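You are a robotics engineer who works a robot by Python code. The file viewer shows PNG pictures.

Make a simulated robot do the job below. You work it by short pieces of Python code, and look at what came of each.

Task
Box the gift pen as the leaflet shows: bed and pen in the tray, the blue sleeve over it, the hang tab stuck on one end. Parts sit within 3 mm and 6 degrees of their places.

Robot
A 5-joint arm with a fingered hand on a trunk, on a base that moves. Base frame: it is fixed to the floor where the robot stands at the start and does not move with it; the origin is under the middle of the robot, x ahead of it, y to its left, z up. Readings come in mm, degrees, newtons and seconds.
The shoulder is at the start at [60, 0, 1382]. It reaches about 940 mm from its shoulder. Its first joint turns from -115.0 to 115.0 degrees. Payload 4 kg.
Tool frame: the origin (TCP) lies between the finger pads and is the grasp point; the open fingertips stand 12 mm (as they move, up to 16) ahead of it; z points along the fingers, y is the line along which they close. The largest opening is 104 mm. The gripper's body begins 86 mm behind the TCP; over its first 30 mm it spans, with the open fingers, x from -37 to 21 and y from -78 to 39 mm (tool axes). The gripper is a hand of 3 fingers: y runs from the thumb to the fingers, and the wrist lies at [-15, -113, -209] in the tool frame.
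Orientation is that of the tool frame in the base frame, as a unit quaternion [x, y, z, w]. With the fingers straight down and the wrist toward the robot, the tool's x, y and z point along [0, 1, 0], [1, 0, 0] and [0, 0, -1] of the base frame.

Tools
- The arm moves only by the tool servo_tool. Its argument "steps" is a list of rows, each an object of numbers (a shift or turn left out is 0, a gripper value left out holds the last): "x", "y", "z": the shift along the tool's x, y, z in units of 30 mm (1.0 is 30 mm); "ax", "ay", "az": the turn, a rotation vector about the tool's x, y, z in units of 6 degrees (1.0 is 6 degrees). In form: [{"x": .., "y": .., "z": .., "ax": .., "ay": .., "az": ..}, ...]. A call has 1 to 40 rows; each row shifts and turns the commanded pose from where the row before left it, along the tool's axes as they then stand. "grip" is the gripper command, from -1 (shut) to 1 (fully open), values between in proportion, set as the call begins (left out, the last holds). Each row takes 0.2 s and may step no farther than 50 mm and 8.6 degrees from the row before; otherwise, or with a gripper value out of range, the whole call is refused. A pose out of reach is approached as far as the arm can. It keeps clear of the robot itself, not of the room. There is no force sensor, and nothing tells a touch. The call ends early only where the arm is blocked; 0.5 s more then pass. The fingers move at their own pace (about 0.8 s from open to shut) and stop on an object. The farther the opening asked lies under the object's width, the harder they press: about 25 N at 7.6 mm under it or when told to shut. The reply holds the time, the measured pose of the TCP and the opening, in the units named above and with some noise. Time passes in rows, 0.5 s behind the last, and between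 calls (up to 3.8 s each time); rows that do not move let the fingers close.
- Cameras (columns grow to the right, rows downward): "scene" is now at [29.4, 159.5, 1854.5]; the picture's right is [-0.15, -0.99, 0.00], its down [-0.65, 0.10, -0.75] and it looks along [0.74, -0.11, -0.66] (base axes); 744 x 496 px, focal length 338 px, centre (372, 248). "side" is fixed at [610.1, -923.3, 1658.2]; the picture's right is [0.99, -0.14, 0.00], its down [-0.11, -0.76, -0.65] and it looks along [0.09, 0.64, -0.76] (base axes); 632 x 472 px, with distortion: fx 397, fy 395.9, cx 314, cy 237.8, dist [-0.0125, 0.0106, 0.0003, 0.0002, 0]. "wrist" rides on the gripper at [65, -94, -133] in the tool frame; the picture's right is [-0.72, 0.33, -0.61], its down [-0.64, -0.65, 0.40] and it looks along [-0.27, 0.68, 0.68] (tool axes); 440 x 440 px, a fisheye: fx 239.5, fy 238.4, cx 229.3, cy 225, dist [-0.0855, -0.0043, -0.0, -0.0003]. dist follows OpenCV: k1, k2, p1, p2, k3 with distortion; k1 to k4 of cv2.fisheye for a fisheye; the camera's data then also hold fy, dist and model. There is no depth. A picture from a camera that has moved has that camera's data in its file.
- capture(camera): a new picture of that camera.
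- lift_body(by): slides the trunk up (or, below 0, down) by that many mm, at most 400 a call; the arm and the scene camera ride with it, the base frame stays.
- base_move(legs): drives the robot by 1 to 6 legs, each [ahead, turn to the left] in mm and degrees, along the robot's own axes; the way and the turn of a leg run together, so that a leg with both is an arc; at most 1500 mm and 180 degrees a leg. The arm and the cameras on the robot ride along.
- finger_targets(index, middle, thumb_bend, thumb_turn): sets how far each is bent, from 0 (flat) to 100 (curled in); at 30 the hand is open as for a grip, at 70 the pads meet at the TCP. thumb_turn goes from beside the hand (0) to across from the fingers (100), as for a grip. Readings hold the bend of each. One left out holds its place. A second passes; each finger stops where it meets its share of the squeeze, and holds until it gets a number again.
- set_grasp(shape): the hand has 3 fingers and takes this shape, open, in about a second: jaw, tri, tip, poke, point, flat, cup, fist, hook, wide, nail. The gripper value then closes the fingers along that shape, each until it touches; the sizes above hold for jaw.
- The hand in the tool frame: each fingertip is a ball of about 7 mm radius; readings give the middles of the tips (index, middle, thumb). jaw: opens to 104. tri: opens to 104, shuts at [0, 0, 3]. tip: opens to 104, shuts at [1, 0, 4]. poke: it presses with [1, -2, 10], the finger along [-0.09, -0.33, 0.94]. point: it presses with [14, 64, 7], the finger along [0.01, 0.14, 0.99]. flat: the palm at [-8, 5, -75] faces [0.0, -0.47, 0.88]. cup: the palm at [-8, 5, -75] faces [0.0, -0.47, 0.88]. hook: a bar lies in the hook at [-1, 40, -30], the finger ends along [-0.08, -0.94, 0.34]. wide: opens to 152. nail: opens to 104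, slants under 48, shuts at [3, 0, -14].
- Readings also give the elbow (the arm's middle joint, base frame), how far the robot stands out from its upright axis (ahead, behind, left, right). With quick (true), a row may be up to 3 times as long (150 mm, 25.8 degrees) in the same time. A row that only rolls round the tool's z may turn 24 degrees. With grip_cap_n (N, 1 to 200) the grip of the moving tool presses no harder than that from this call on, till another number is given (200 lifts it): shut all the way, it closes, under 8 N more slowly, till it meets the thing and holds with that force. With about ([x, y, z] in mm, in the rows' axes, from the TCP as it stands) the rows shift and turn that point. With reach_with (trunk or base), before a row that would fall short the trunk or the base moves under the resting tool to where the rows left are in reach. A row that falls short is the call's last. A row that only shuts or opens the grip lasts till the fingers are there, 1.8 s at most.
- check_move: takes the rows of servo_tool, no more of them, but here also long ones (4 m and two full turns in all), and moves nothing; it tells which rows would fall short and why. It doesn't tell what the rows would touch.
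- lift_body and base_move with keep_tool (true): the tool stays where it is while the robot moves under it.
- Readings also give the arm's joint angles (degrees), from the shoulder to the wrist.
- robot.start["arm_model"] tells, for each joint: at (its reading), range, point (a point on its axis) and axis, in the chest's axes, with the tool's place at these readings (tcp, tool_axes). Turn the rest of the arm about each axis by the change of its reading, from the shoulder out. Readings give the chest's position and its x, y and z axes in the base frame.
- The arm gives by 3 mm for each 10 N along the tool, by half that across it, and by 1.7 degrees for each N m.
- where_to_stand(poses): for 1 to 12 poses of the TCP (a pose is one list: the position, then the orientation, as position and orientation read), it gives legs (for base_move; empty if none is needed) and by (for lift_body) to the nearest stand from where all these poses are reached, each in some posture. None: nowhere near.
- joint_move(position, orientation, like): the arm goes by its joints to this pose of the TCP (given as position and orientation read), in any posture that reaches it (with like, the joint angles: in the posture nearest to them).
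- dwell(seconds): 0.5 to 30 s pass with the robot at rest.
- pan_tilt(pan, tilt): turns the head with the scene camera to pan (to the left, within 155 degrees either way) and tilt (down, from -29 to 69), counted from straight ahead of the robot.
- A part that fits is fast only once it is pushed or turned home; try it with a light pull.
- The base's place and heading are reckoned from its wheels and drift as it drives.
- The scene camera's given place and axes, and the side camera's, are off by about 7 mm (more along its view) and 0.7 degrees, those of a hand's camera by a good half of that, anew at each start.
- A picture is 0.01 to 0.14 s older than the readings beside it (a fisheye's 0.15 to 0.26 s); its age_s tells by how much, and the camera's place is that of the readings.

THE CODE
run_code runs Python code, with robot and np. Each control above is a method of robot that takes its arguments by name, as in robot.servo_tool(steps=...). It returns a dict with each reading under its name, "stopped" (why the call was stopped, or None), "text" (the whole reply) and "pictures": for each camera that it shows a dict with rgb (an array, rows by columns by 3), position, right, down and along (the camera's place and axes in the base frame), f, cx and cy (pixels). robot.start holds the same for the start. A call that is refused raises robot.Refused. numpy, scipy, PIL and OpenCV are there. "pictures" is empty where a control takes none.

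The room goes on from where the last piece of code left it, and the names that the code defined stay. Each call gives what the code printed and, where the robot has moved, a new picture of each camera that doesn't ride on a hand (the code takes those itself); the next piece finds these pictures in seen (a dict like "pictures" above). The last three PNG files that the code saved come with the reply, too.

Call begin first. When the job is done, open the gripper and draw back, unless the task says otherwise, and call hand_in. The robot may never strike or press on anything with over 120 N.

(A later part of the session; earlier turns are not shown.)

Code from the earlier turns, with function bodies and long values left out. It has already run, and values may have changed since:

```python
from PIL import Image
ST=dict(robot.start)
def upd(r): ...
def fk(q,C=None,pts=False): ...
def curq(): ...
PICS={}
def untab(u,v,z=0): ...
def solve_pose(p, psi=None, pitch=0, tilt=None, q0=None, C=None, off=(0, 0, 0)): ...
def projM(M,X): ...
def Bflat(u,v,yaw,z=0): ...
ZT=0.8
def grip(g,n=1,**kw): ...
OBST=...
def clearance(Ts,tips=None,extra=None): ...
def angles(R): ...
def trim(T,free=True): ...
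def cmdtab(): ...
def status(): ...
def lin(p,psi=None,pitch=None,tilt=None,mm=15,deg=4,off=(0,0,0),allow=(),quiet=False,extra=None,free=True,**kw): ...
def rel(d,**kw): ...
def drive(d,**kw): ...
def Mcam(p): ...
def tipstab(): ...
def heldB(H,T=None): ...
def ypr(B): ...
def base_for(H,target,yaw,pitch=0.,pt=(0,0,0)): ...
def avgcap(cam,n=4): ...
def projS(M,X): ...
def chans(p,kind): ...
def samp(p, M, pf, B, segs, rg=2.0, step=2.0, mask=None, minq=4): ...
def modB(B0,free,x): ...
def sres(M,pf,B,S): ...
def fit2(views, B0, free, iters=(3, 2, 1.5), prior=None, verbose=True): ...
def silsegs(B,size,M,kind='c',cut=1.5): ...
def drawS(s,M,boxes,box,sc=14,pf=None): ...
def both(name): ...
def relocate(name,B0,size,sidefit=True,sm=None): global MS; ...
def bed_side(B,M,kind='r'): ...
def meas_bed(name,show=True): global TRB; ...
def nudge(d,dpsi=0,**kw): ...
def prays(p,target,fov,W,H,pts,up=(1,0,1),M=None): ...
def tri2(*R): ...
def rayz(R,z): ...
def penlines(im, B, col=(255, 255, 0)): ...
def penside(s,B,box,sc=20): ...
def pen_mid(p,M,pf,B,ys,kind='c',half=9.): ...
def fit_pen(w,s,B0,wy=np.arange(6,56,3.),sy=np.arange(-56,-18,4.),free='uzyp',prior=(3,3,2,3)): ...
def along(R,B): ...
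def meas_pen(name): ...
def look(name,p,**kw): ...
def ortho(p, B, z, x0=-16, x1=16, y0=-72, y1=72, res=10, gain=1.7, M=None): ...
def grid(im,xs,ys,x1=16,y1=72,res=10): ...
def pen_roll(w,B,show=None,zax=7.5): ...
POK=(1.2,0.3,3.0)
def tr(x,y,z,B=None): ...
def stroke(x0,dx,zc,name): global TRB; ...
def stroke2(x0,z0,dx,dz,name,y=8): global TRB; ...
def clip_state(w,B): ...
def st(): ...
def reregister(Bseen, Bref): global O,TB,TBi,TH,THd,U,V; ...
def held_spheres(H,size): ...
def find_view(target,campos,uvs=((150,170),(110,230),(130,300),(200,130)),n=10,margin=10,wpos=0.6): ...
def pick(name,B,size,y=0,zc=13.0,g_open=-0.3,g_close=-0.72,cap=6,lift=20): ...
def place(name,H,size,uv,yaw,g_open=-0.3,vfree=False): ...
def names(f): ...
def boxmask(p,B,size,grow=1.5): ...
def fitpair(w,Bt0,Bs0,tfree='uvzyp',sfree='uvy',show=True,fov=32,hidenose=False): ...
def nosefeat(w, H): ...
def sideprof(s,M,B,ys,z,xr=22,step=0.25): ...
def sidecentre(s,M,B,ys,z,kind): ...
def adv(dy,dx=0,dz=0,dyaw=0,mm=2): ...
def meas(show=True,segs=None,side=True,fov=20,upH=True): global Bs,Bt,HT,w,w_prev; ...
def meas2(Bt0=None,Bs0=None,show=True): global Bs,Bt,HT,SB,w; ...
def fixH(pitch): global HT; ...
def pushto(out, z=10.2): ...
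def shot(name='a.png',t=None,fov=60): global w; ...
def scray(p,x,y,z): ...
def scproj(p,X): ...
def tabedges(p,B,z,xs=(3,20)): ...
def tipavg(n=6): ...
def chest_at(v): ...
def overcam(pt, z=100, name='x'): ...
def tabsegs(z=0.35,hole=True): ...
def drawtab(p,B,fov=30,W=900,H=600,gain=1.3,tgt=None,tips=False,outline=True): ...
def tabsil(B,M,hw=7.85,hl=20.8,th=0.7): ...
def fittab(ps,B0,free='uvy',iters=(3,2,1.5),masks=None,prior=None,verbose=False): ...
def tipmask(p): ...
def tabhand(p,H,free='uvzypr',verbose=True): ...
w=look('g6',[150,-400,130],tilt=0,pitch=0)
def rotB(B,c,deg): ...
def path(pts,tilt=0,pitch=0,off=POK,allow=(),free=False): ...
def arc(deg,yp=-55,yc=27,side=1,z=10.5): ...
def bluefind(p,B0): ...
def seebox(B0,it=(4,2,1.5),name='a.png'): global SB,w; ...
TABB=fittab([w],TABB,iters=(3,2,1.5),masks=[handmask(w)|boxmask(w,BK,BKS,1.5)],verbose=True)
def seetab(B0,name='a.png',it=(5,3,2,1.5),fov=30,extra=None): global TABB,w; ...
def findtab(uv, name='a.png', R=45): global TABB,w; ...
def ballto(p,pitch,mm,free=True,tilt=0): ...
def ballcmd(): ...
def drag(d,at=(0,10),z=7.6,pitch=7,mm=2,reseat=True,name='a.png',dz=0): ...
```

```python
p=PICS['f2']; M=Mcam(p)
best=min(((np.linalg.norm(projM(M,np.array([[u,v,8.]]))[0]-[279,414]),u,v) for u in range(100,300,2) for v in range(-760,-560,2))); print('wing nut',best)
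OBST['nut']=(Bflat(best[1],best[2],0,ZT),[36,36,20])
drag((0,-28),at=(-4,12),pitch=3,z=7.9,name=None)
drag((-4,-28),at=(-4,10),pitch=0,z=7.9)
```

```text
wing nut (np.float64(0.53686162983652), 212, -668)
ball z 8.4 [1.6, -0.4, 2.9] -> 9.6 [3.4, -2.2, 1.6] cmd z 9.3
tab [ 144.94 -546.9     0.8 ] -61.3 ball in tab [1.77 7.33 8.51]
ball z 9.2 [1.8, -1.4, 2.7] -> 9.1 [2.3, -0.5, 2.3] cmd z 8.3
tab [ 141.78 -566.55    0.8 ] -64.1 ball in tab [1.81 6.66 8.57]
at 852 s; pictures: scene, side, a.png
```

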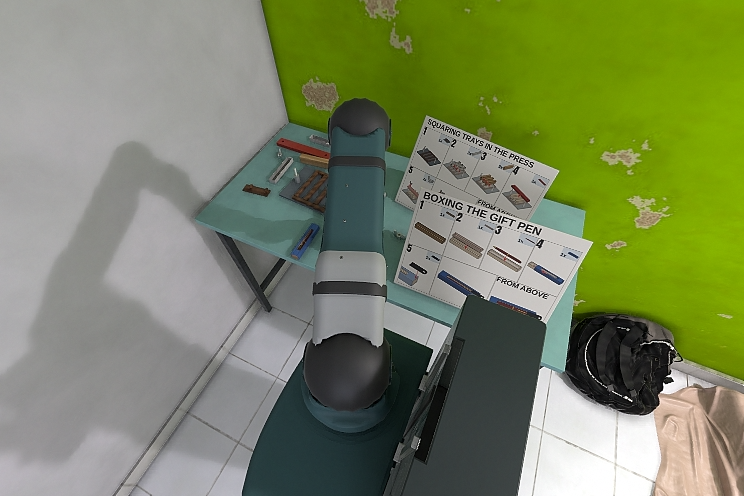

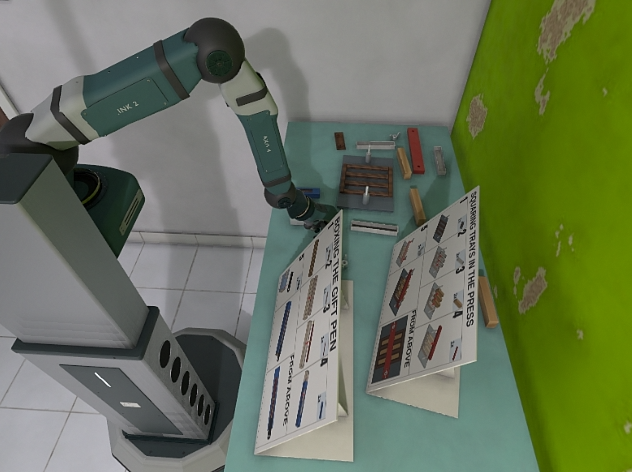

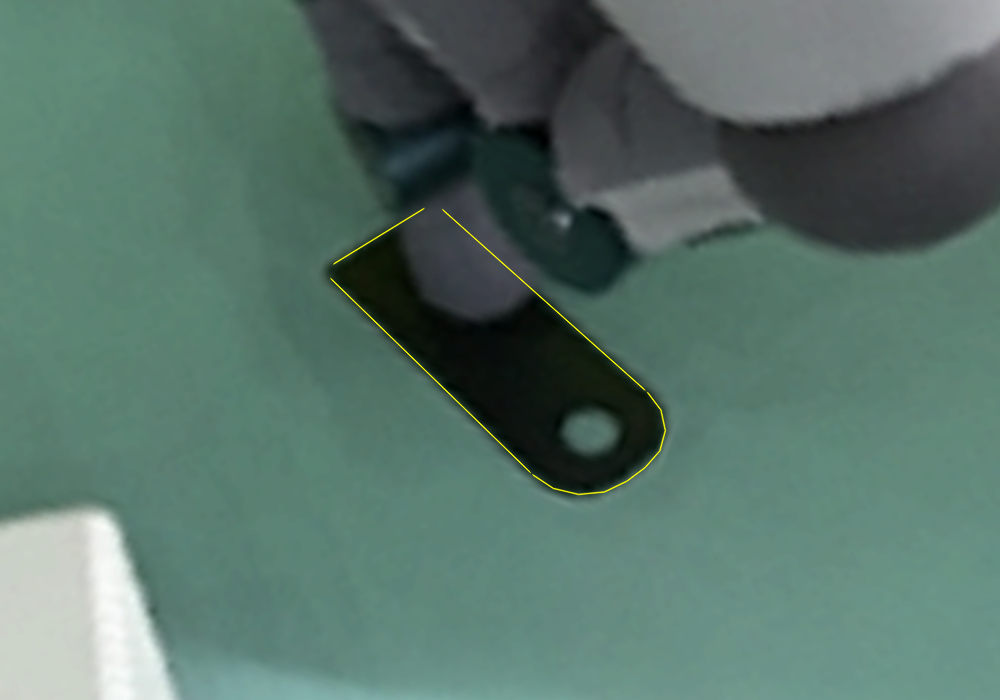

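```python
def twist(t1,pitch=0,dz=0):
    p=ballcmd()+[0,0,dz]; off=np.array(ST['fingertips'][0]); lin(p,tilt=t1,pitch=pitch,off=off,mm=2,deg=1.5,allow=('tab','table'),free=False,quiet=True)
    print('psi',angles(cmdtab()[:3,:3]),'ball',tipstab()[0]); upd(robot.dwell(seconds=0.5)); findtab(TABB[:2,3],R=20)
twist(15,dz=-0.3)
```

```text
psi [ 1.36 -0.   15.  ] ball [ 148.28 -567.45   10.05]
tab [ 141.14 -567.15    0.8 ] -64.0 ball in tab [3.26 5.78 9.13]
at 857 s; pictures: scene, side, a.png
```

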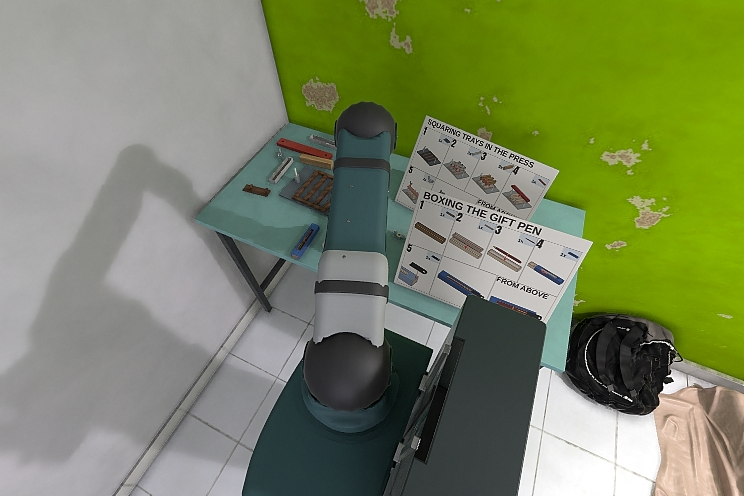

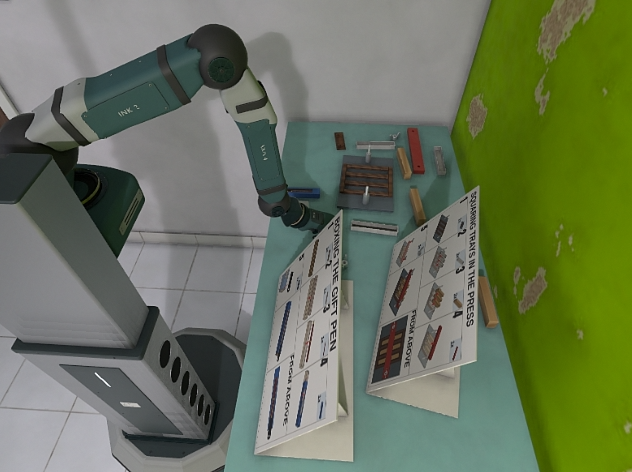

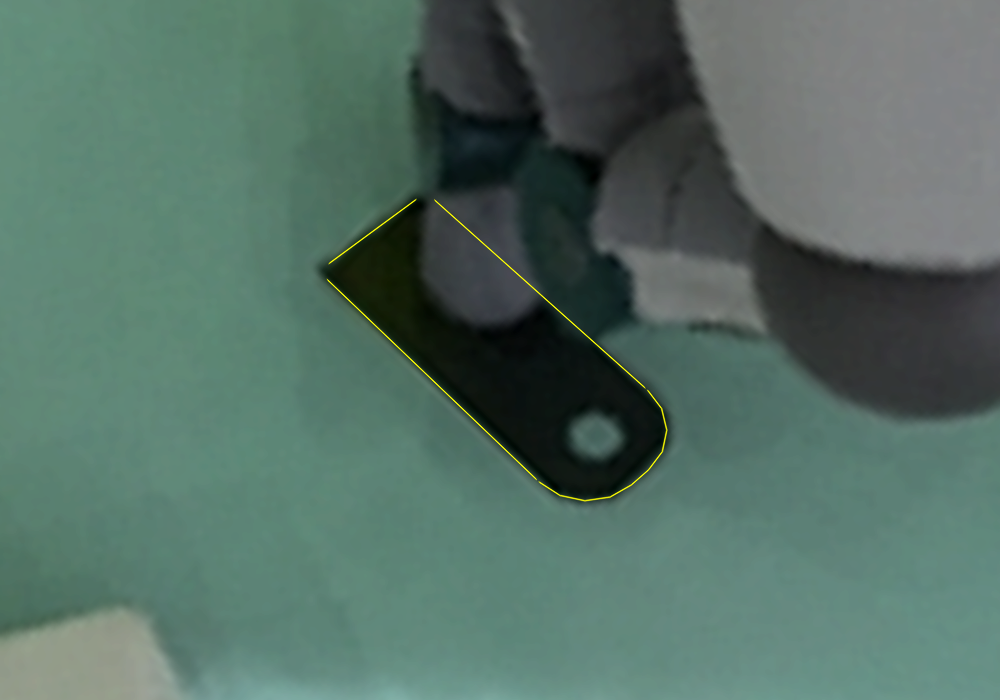

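```python
def drag2(d,at=(0,10),z=7.7,pitch=0,mm=2,t0=0,t1=0,name='a.png',dz=0):
    p=ballcmd(); t=angles(cmdtab()[:3,:3])[2]; ballto([p[0],p[1],14],pitch,3,tilt=t)
    p=tr(at[0],at[1],0,TABB); ballto([p[0],p[1],13],pitch,5,tilt=t0); ballto([p[0],p[1],z],pitch,1.5,False,tilt=t0)
    print('ball z',tipstab()[0][2].round(1),ST['fingertips'][0],'psi',angles(cmdtab()[:3,:3])[0].round(1),end=' ')
    ballto(ballcmd()+[d[0],d[1],dz],pitch,mm,False,tilt=t1); print('->',tipstab()[0][2].round(1),ST['fingertips'][0],'psi',angles(cmdtab()[:3,:3])[0].round(1),'cmd z',ballcmd()[2].round(1))
    upd(robot.dwell(seconds=0.5)); findtab(TABB[:2,3]+np.array(d)*0.7,name)
drag2((-30,-22),at=(-2,13),t0=-4,t1=10)
```

```text
ball z 8.8 [2.6, -0.6, 2.9] psi 28.3 -> 9.1 [2.6, -0.6, 2.9] psi 7.3 cmd z 7.5
tab [ 118.13 -583.11    0.8 ] -63.2 ball in tab [0.72 0.01 7.37]
at 867 s; pictures: scene, side, a.png
```

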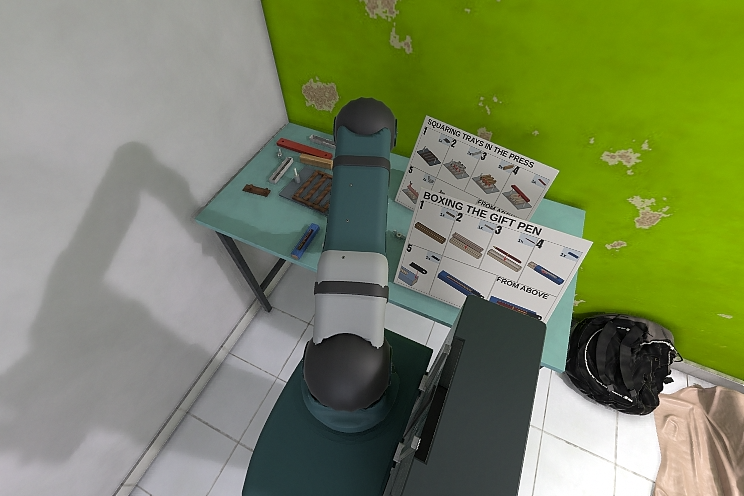

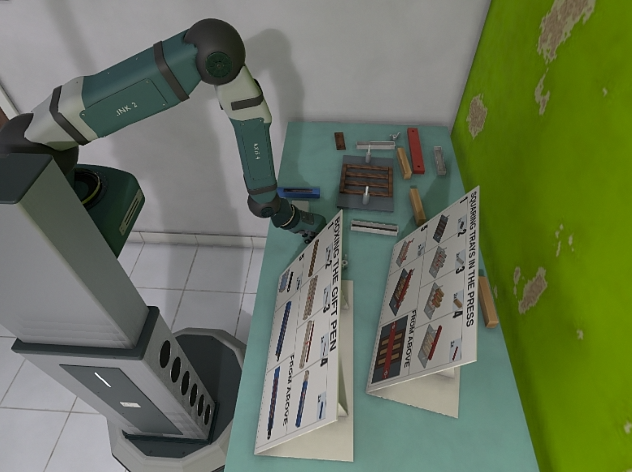

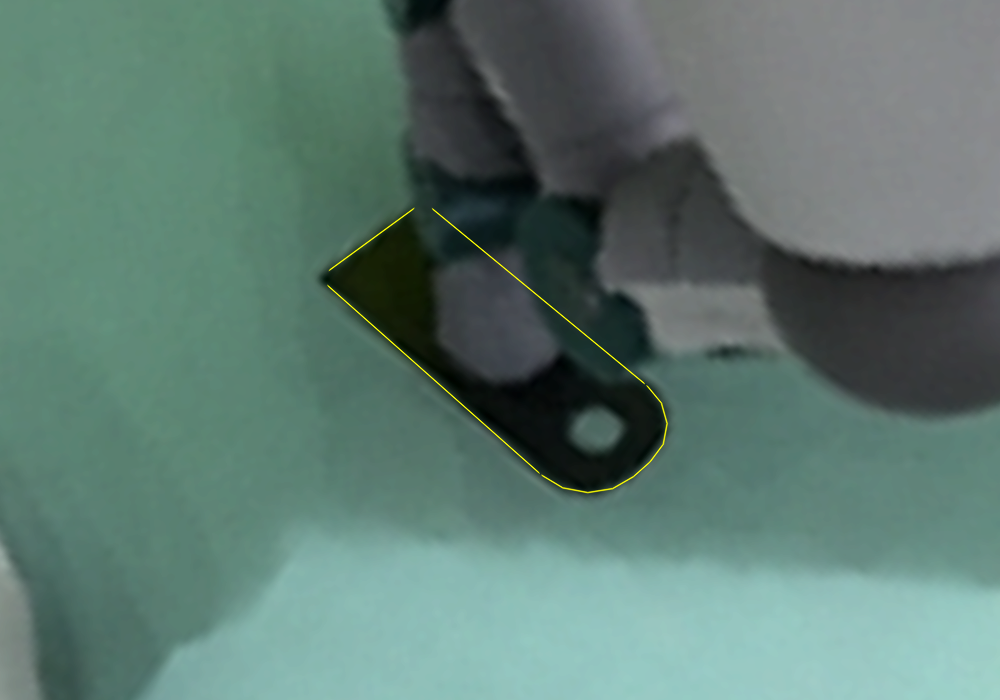

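```python
def edgepush(a,b,z=7.4,name='a.png'):
    p=ballcmd(); t=angles(cmdtab()[:3,:3])[2]; ballto([p[0],p[1],14],0,3,tilt=t)
    p=tr(a[0],a[1],0,TABB); ballto([p[0],p[1],13],0,5); ballto([p[0],p[1],z],0,1.5,False)
    p=tr(b[0],b[1],0,TABB); print('ball z',tipstab()[0][2].round(1),end=' '); ballto([p[0],p[1],z],0,1.5,False); print('->',tipstab()[0][2].round(1),ST['fingertips'][0])
    upd(robot.dwell(seconds=0.5)); findtab(TABB[:2,3],name,R=25)
edgepush((-15,16),(3,14))
```

```text
ball z 8.1 -> 8.6 [2.8, -1.7, 2.3]
tab [ 121.12 -596.11    0.8 ] -64.0 ball in tab [-11.69  15.13   7.74]
at 875 s; pictures: scene, side, a.png
```

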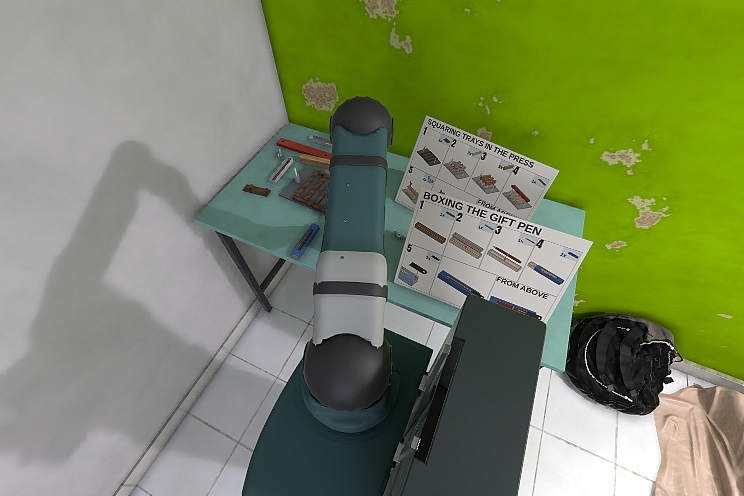

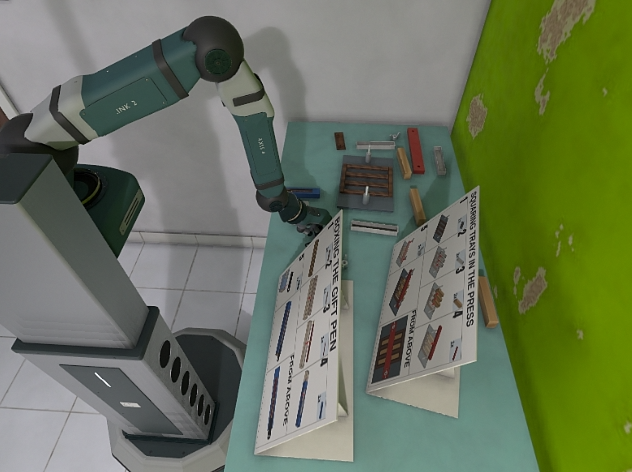

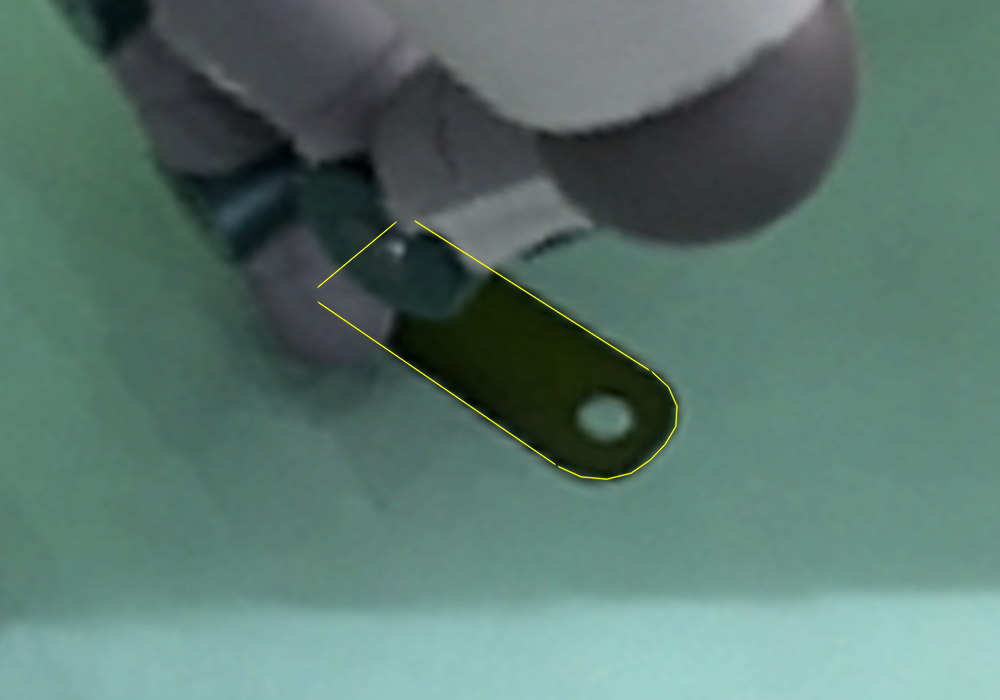

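```python
p=ballcmd(); ballto([p[0],p[1],20],0,3); lin([125,-680+10,95],tilt=0,pitch=0,mm=15,quiet=True) if False else None
lin([120,-620,95],tilt=0,pitch=0,mm=15,quiet=True)
upd(robot.set_grasp(shape='tip')); grip(-0.8,3,grip_cap_n=200)
drive(100)
lin([125,-600,70],tilt=0,pitch=0,mm=15,quiet=True); upd(robot.dwell(seconds=0.5)); findtab(TABB[:2,3],R=20)
print(ST['fingertips'])
```

```text
gap 9.3 bend [65.0, 93.0, 66.0, 100.0] tips [[1.6, 11.5, 3.5], [-9.7, -4.2, -47.7], [0.3, -12.9, 2.8]] 
base tab [-330.44 -739.59] hd 89.07931269404257 shoulder [-326.6  -679.34  451.83] tcp [ 121.01 -524.3    94.9 ]
tab [ 121.97 -597.77    0.8 ] -64.6 ball in tab [ 4.34 13.62 65.2 ]
[[1.6, 11.5, 3.5], [-8.4, -4.3, -46.3], [0.3, -12.9, 2.8]]
at 885 s; pictures: scene, side, a.png
```

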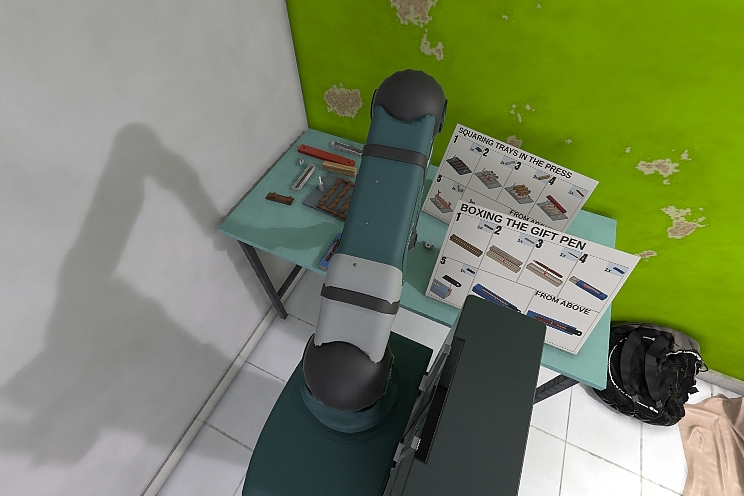

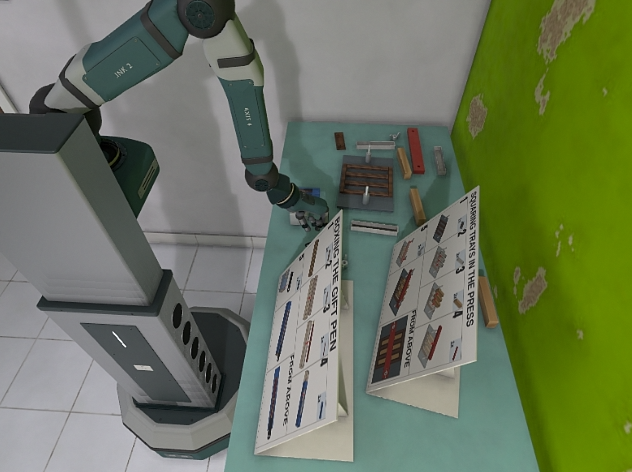

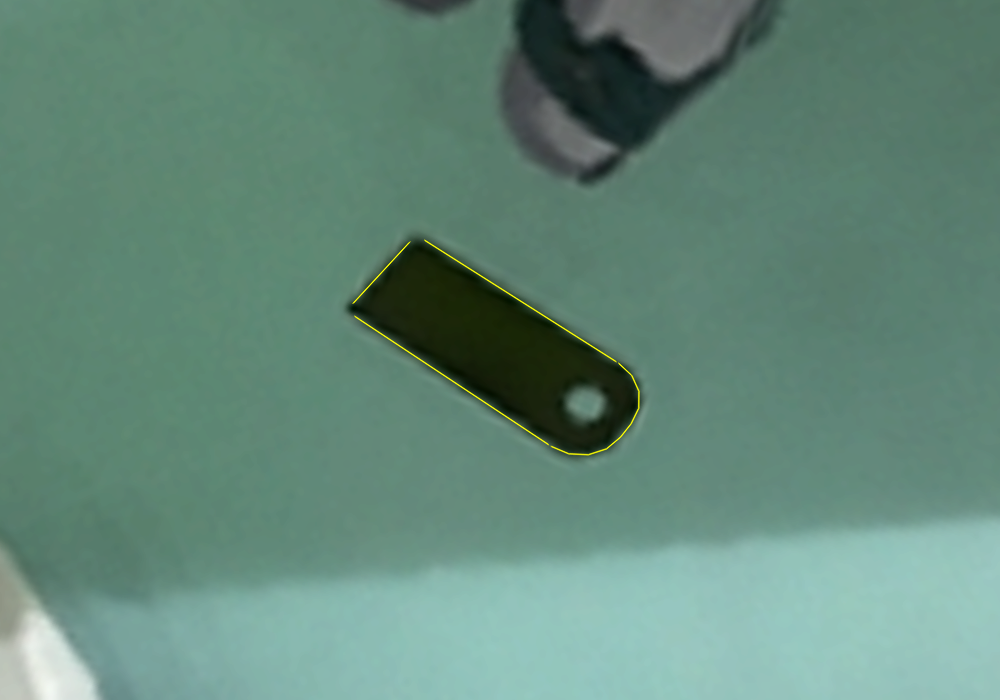

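```python
def midoff():
    t=np.array(ST['fingertips']); return (t[0]+t[2])/2
def two(d,dpsi,yoff=1.0,z=8.0,name='a.png',mm=2):
    psi=ypr(TABB)[0]+90; c=tr(0,yoff,0,TABB); o=midoff()
    if cmdtab()[2,3]<16: rel([0,0,5],mm=3,allow=('tab','table'),quiet=True)
    lin([c[0],c[1],13.5],psi=psi,pitch=0,off=o,mm=8,allow=('tab','table'),quiet=True); lin([c[0],c[1],z],psi=psi,pitch=0,off=o,mm=1.5,allow=('tab','table'),free=False,quiet=True)
    print('tips z',tipstab()[[0,2],2],end=' ')
    lin([c[0]+d[0],c[1]+d[1],z],psi=psi+dpsi,pitch=0,off=o,mm=mm,deg=2,allow=('tab','table'),free=False,quiet=True); print('->',tipstab()[[0,2],2],angles(cmdtab()[:3,:3]))
    rel([0,0,22],mm=4,allow=('tab','table'),quiet=True); upd(robot.dwell(seconds=0.5)); findtab(TABB[:2,3]+np.array(d)*0.8,name,R=25)
two((-15,0),-26)
```

```text
tips z [ 9.2  10.19] -> [8.81 9.85] [-0.63  0.    6.4 ]
tab [ 119.08 -597.09    0.8 ] -62.3 ball in tab [ 0.42  0.33 28.47]
at 895 s; pictures: scene, side, a.png
```

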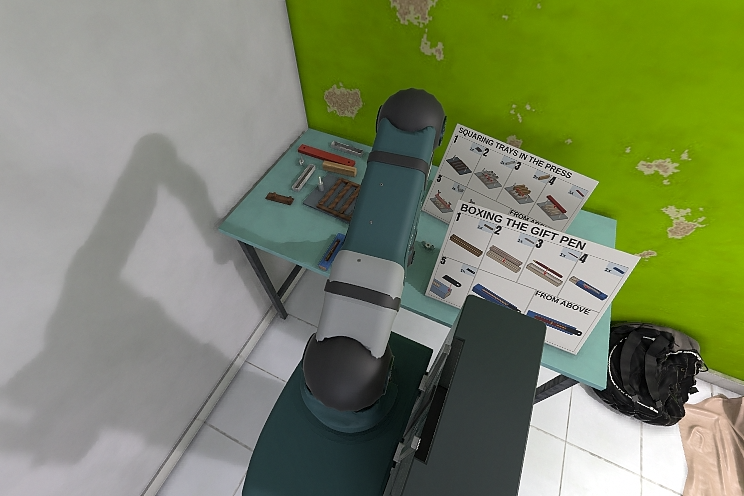

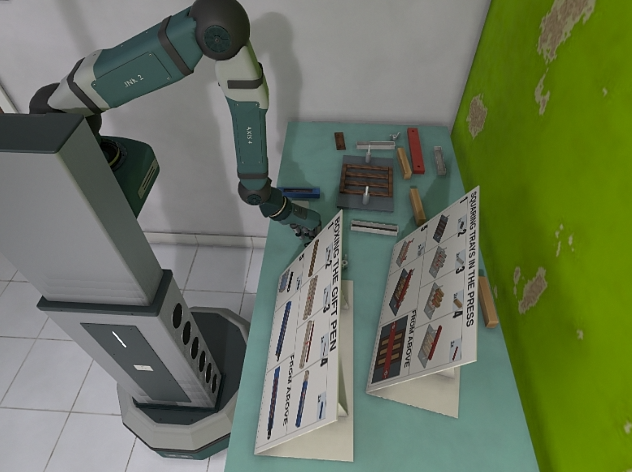

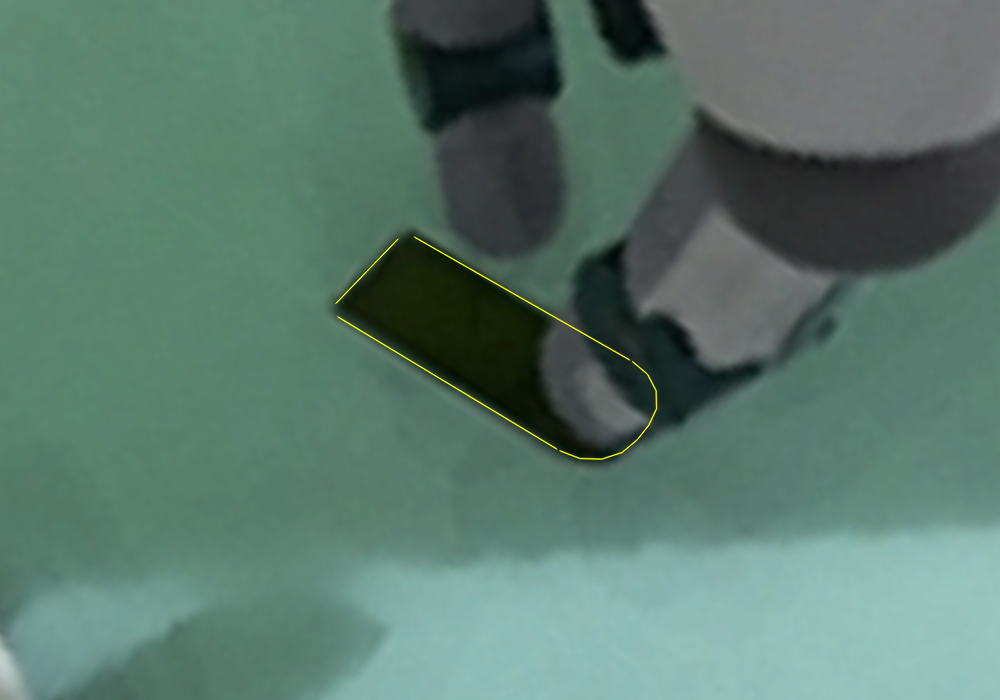

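```python
two((-12,0),-26,z=6.5); print(ST['fingertips'])
```

```text
tips z [ 9.33 10.64] -> [8.31 9.62] [ 1.7  -0.    4.86]
tab [ 115.72 -599.58    0.8 ] -64.2 ball in tab [ 1.1   5.59 28.07]
[[-0.1, 12.7, 3.8], [-8.4, -4.3, -46.3], [0.3, -12.9, 2.8]]
at 906 s; pictures: scene, side, a.png
```

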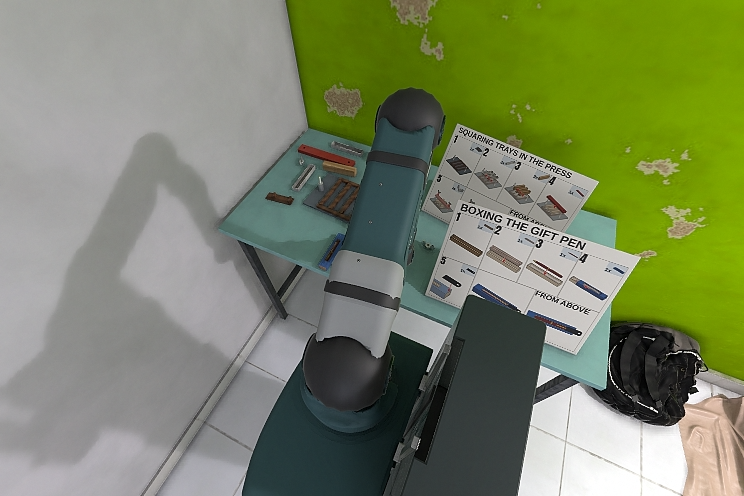

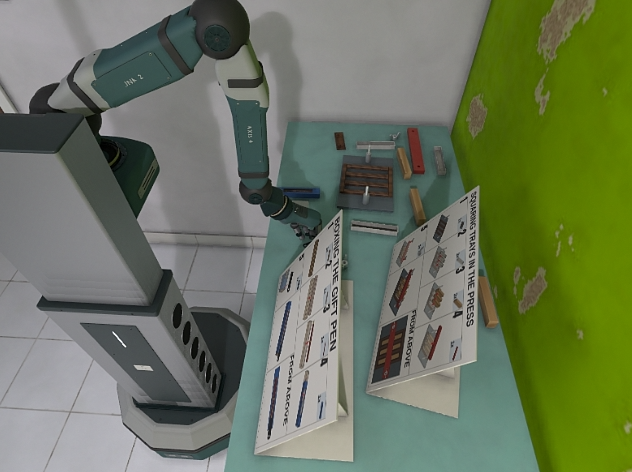

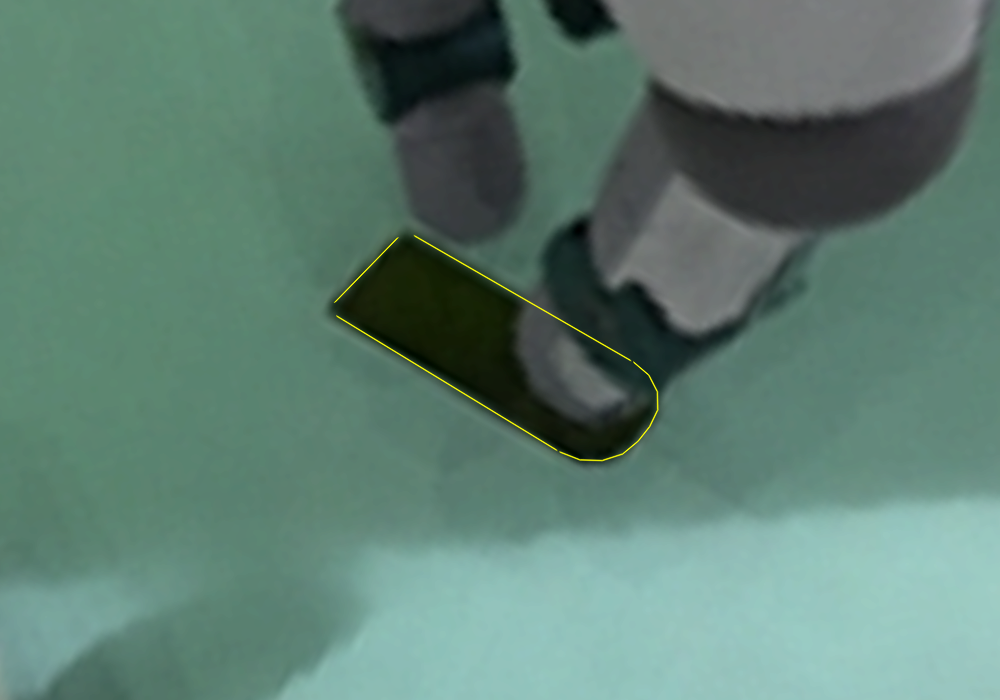

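```python
def nailpush(a,b,z=9.0,pitch=-10,tilt=0,name='a.png'):
    o=np.array(ST['fingertips'][2]); kw=dict(tilt=tilt,pitch=pitch,off=o,allow=('tab','table'),quiet=True)
    p=tr(a[0],a[1],0,TABB); lin([p[0],p[1],16],mm=8,**kw); lin([p[0],p[1],z],mm=1.5,free=False,**kw); print('tips z',tipstab()[[0,2],2],end=' ')
    p=tr(b[0],b[1],0,TABB); lin([p[0],p[1],z],mm=1.5,free=False,**kw); print('->',tipstab()[[0,2],2])
    rel([0,0,30],mm=4,allow=('tab','table'),quiet=True); upd(robot.dwell(seconds=0.5)); findtab(TABB[:2,3],name,R=25)
nailpush((-18,14),(2,13))
```

```text
tips z [13.47 10.05] -> [13.29  9.97]
tab [ 119.4  -611.11    0.8 ] -64.9 ball in tab [-2.9  39.7  40.21]
at 914 s; pictures: scene, side, a.png
```

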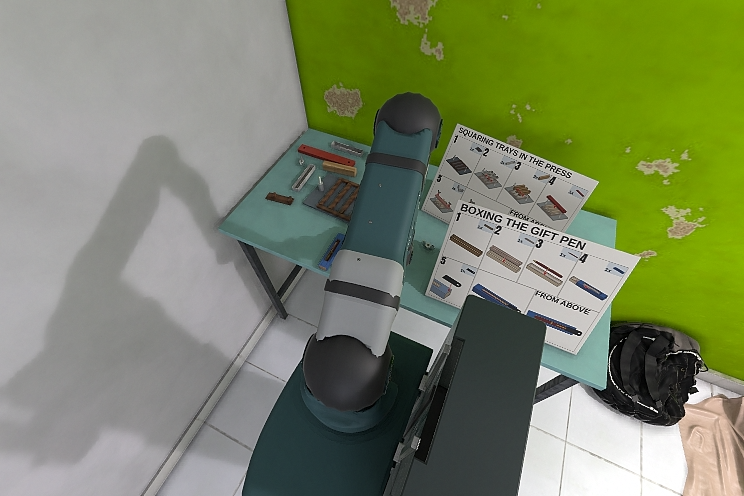

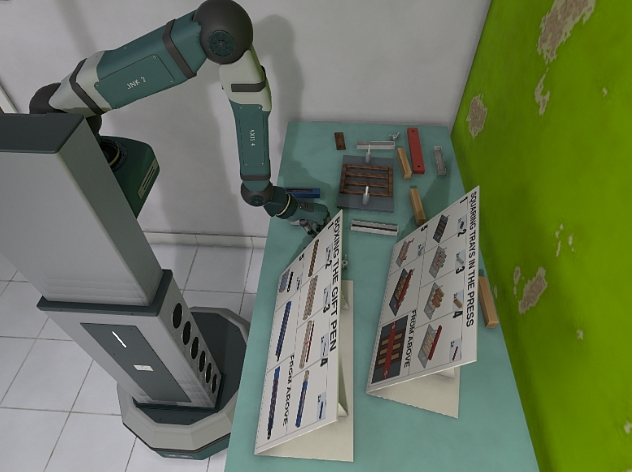

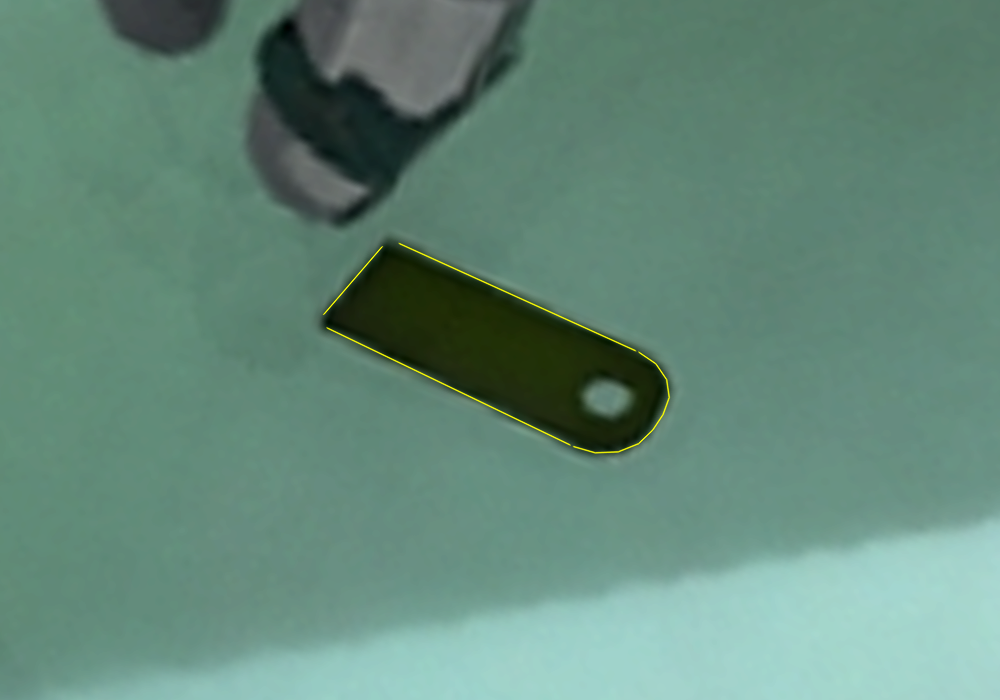

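```python
rel([0,0,25],quiet=True,allow=('tab',)); upd(robot.set_grasp(shape='poke')); upd(robot.dwell(seconds=0.5)); print(ST['fingertips'][0])
drag2((-18,26),at=(4,-14),pitch=-8,z=7.6,name=None)
drag2((-4,-30),at=(-4,17),pitch=-8,z=7.6)
```

```text
[1.9, -0.4, 3.1]
ball z 8.9 [2.7, 0.4, 3.3] psi 5.4 -> 7.6 [2.7, 0.4, 3.3] psi 9.1 cmd z 7.6
tab [ 105.11 -619.82    0.8 ] -104.6 ball in tab [-20.48 -19.83   7.03]
ball z 7.7 [2.7, 0.4, 3.3] psi 5.3 -> 9.4 [2.7, 0.4, 3.3] psi 1.5 cmd z 7.6
tab [ 111.47 -599.85    0.8 ] -62.1 ball in tab [ 48.69 -17.42   8.66]
at 937 s; pictures: scene, side, a.png
```

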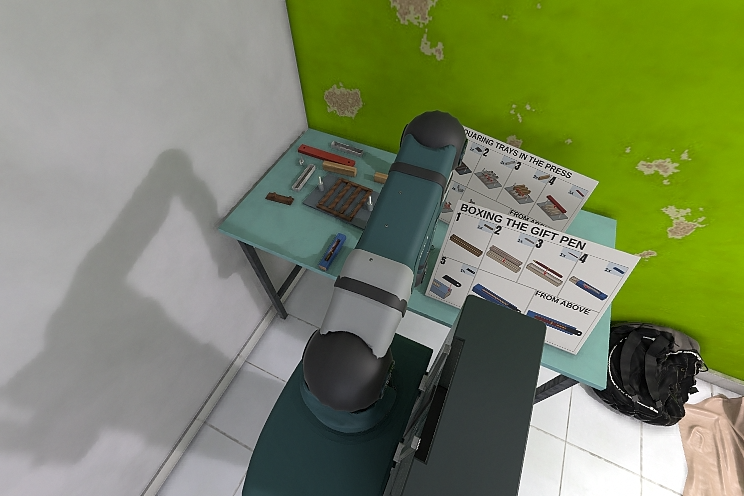

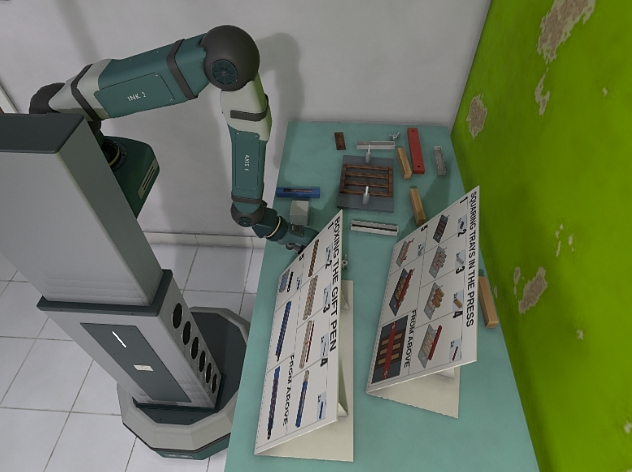

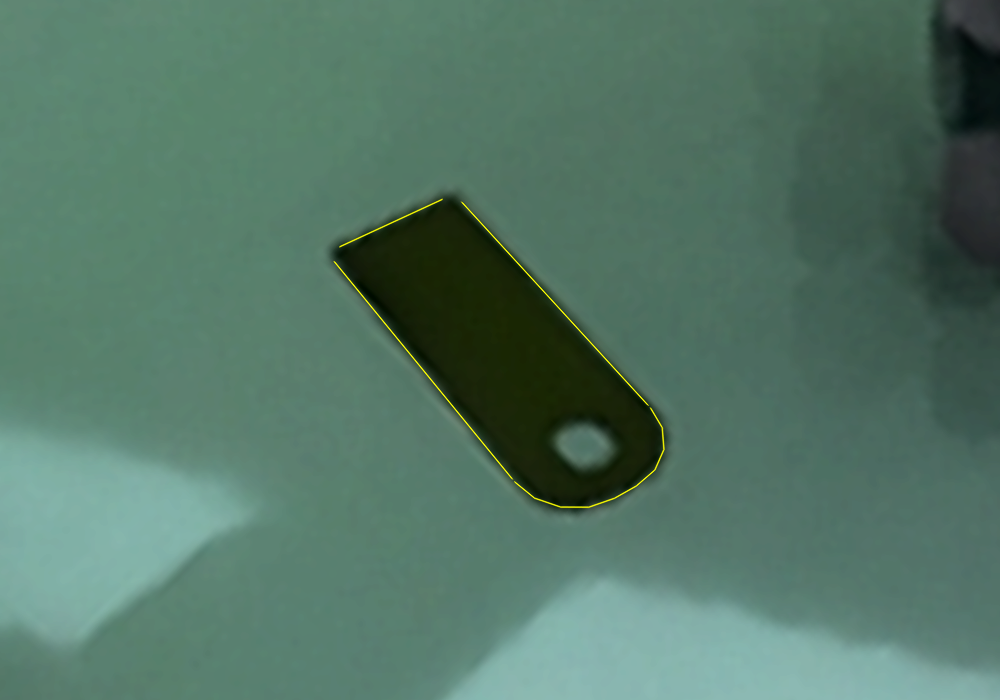

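```python
import inspect
status()
print(TABB)
```

```text
t 936.5 tcp [ 118.07 -653.74   12.68] ang [ 1.54 -7.97 -0.2 ] | cmd [ 117.79 -652.94   10.81] q [ 88.   65.1 123.9 -54.   -0.3] gap 0.0
[[   0.47    0.88    0.    111.47]
 [  -0.88    0.47    0.   -599.85]
 [   0.      0.      1.      0.8 ]
 [   0.      0.      0.      1.  ]]
at 937 s; pictures: none, as the robot has not moved
```

```python
p=ballcmd(); print(p); ballto([p[0],p[1],30],-8,4); status(); print(ST['fingertips'])
findtab(TABB[:2,3],'a.png')
Image.fromarray(w['rgb']).resize((880,880)).save('b.png')
```

```text
[ 118.57 -650.22    7.6 ]
t 938.0 tcp [ 118.67 -653.54   32.19] ang [ 1.53 -7.93 -0.16] | cmd [ 117.96 -653.06   33.01] q [ 88.   61.4 126.4 -52.7  -0.3] gap 0.0
[[2.7, 0.4, 3.3], [-9.1, -3.7, -46.6], [5.6, -2.7, -41.0]]
tab [ 112.29 -599.84    0.8 ] -62.0 ball in tab [ 48.38 -17.63  28.17]
at 938 s; pictures: scene, side, a.png, b.png
```

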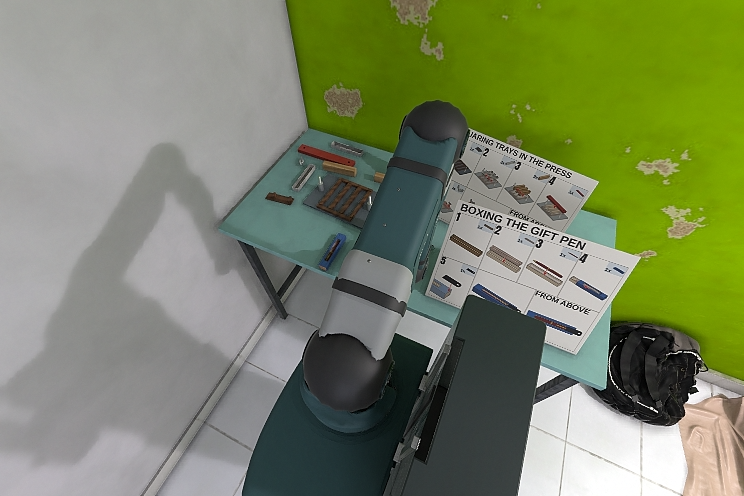

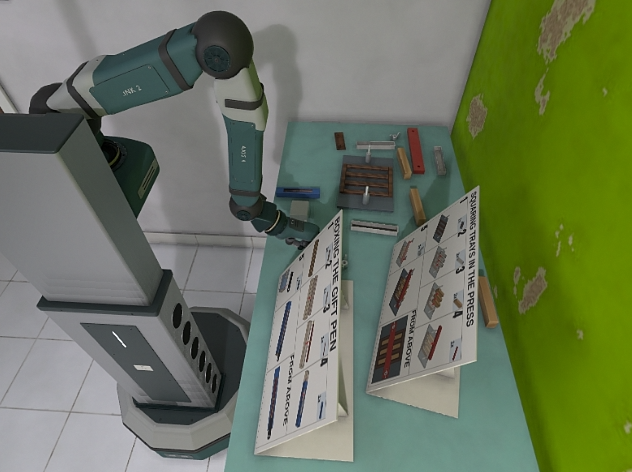

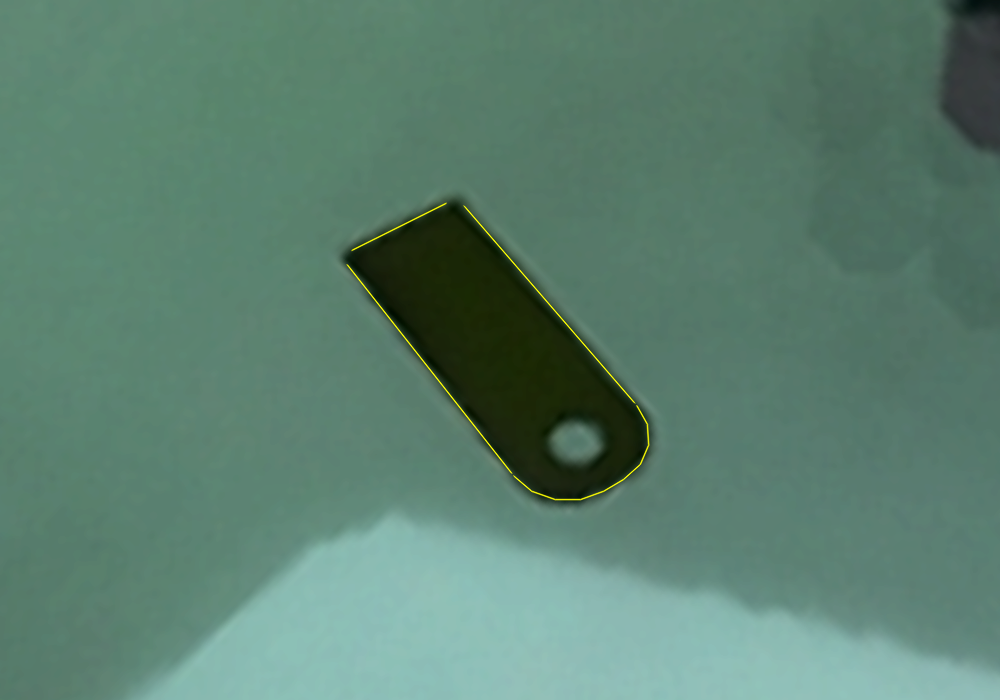

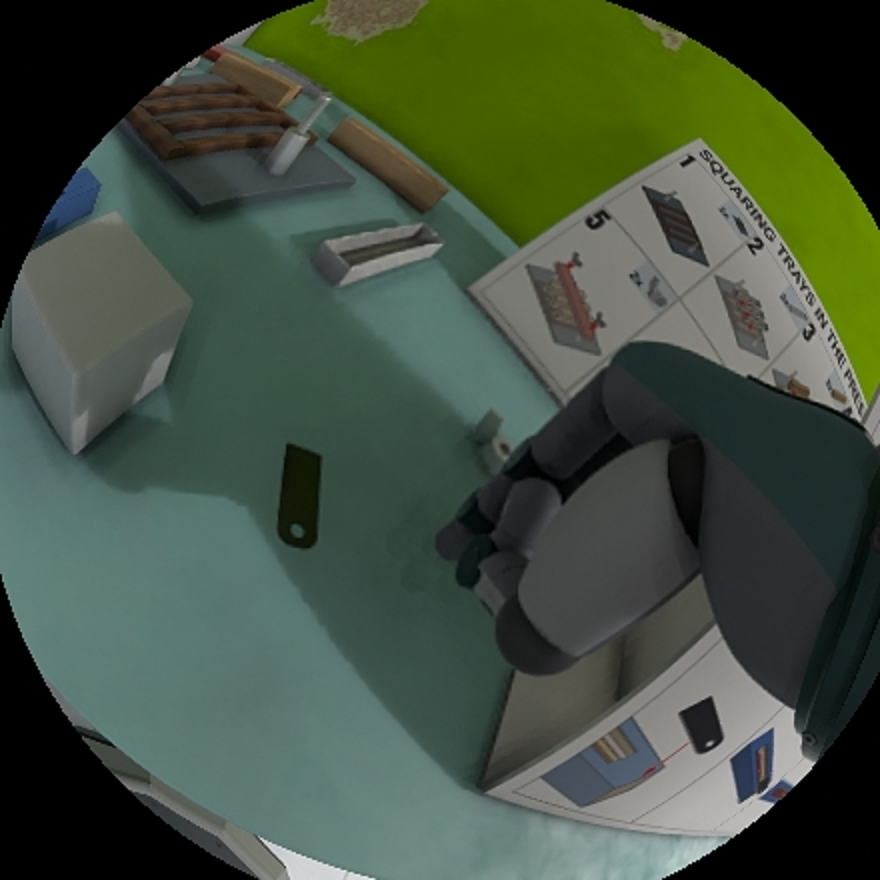

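```python
for u in (60,20,-5):
    print(solve_pose(np.array([u,-595,8.]),tilt=0,pitch=5,off=POK))
p=tr(1,4,0,TABB); ballto([p[0],p[1],20],4,6)
drag([-22,0],at=(1,4),z=7.7,pitch=4)
```

```text
(array([112.  , 155.  ,  37.64, -30.37, -11.6 ]), np.float64(79.99999885108691), np.float64(546.0814915716082))
(array([ 21.08, 155.  ,  62.76,  -0.62, 172.  ]), np.float64(3.2900998233737893), np.float64(475.5593276842104))
(array([ 23.72, 155.  ,  63.41,  -0.86, 172.  ]), np.float64(3.3593284388286793), np.float64(482.54280815759444))
ball z 9.1 [1.6, 0.5, 3.2] -> 8.9 [1.6, 0.5, 3.2] cmd z 7.8
tab [  93.88 -599.84    0.8 ] -58.5 ball in tab [-0.51  0.25  7.95]
at 948 s; pictures: scene, side, a.png
```

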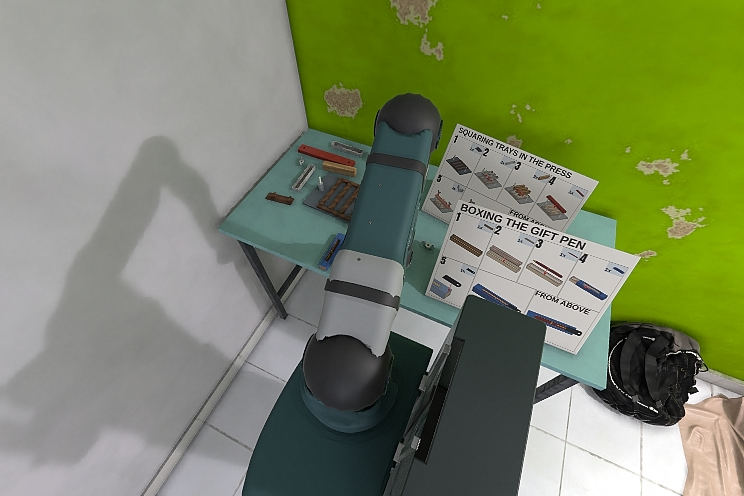

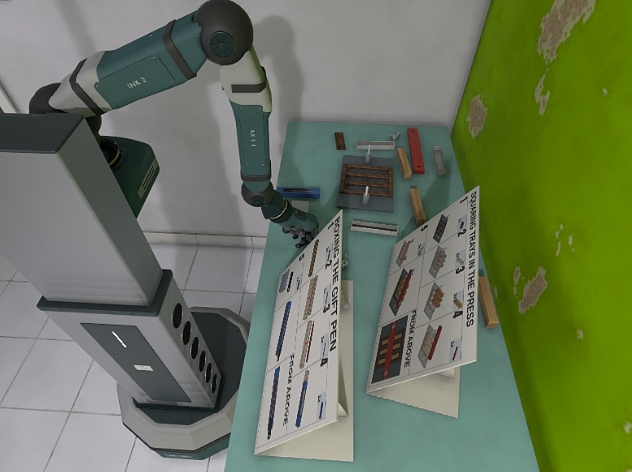

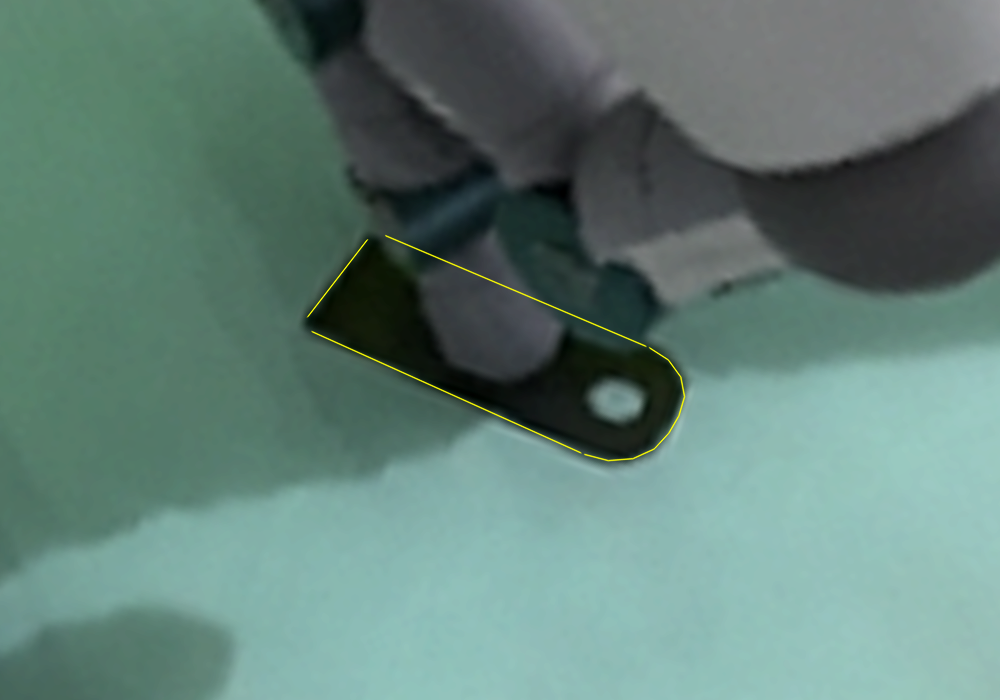

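```python
drag([-18,0],at=(3,-5),z=7.7,pitch=4)
```

```text
ball z 8.5 [1.6, 0.5, 3.2] -> 8.7 [1.6, 0.5, 3.2] cmd z 7.7
tab [  88.79 -598.54    0.8 ] -59.1 ball in tab [ -3.9  -16.24   7.87]
at 954 s; pictures: scene, side, a.png
```

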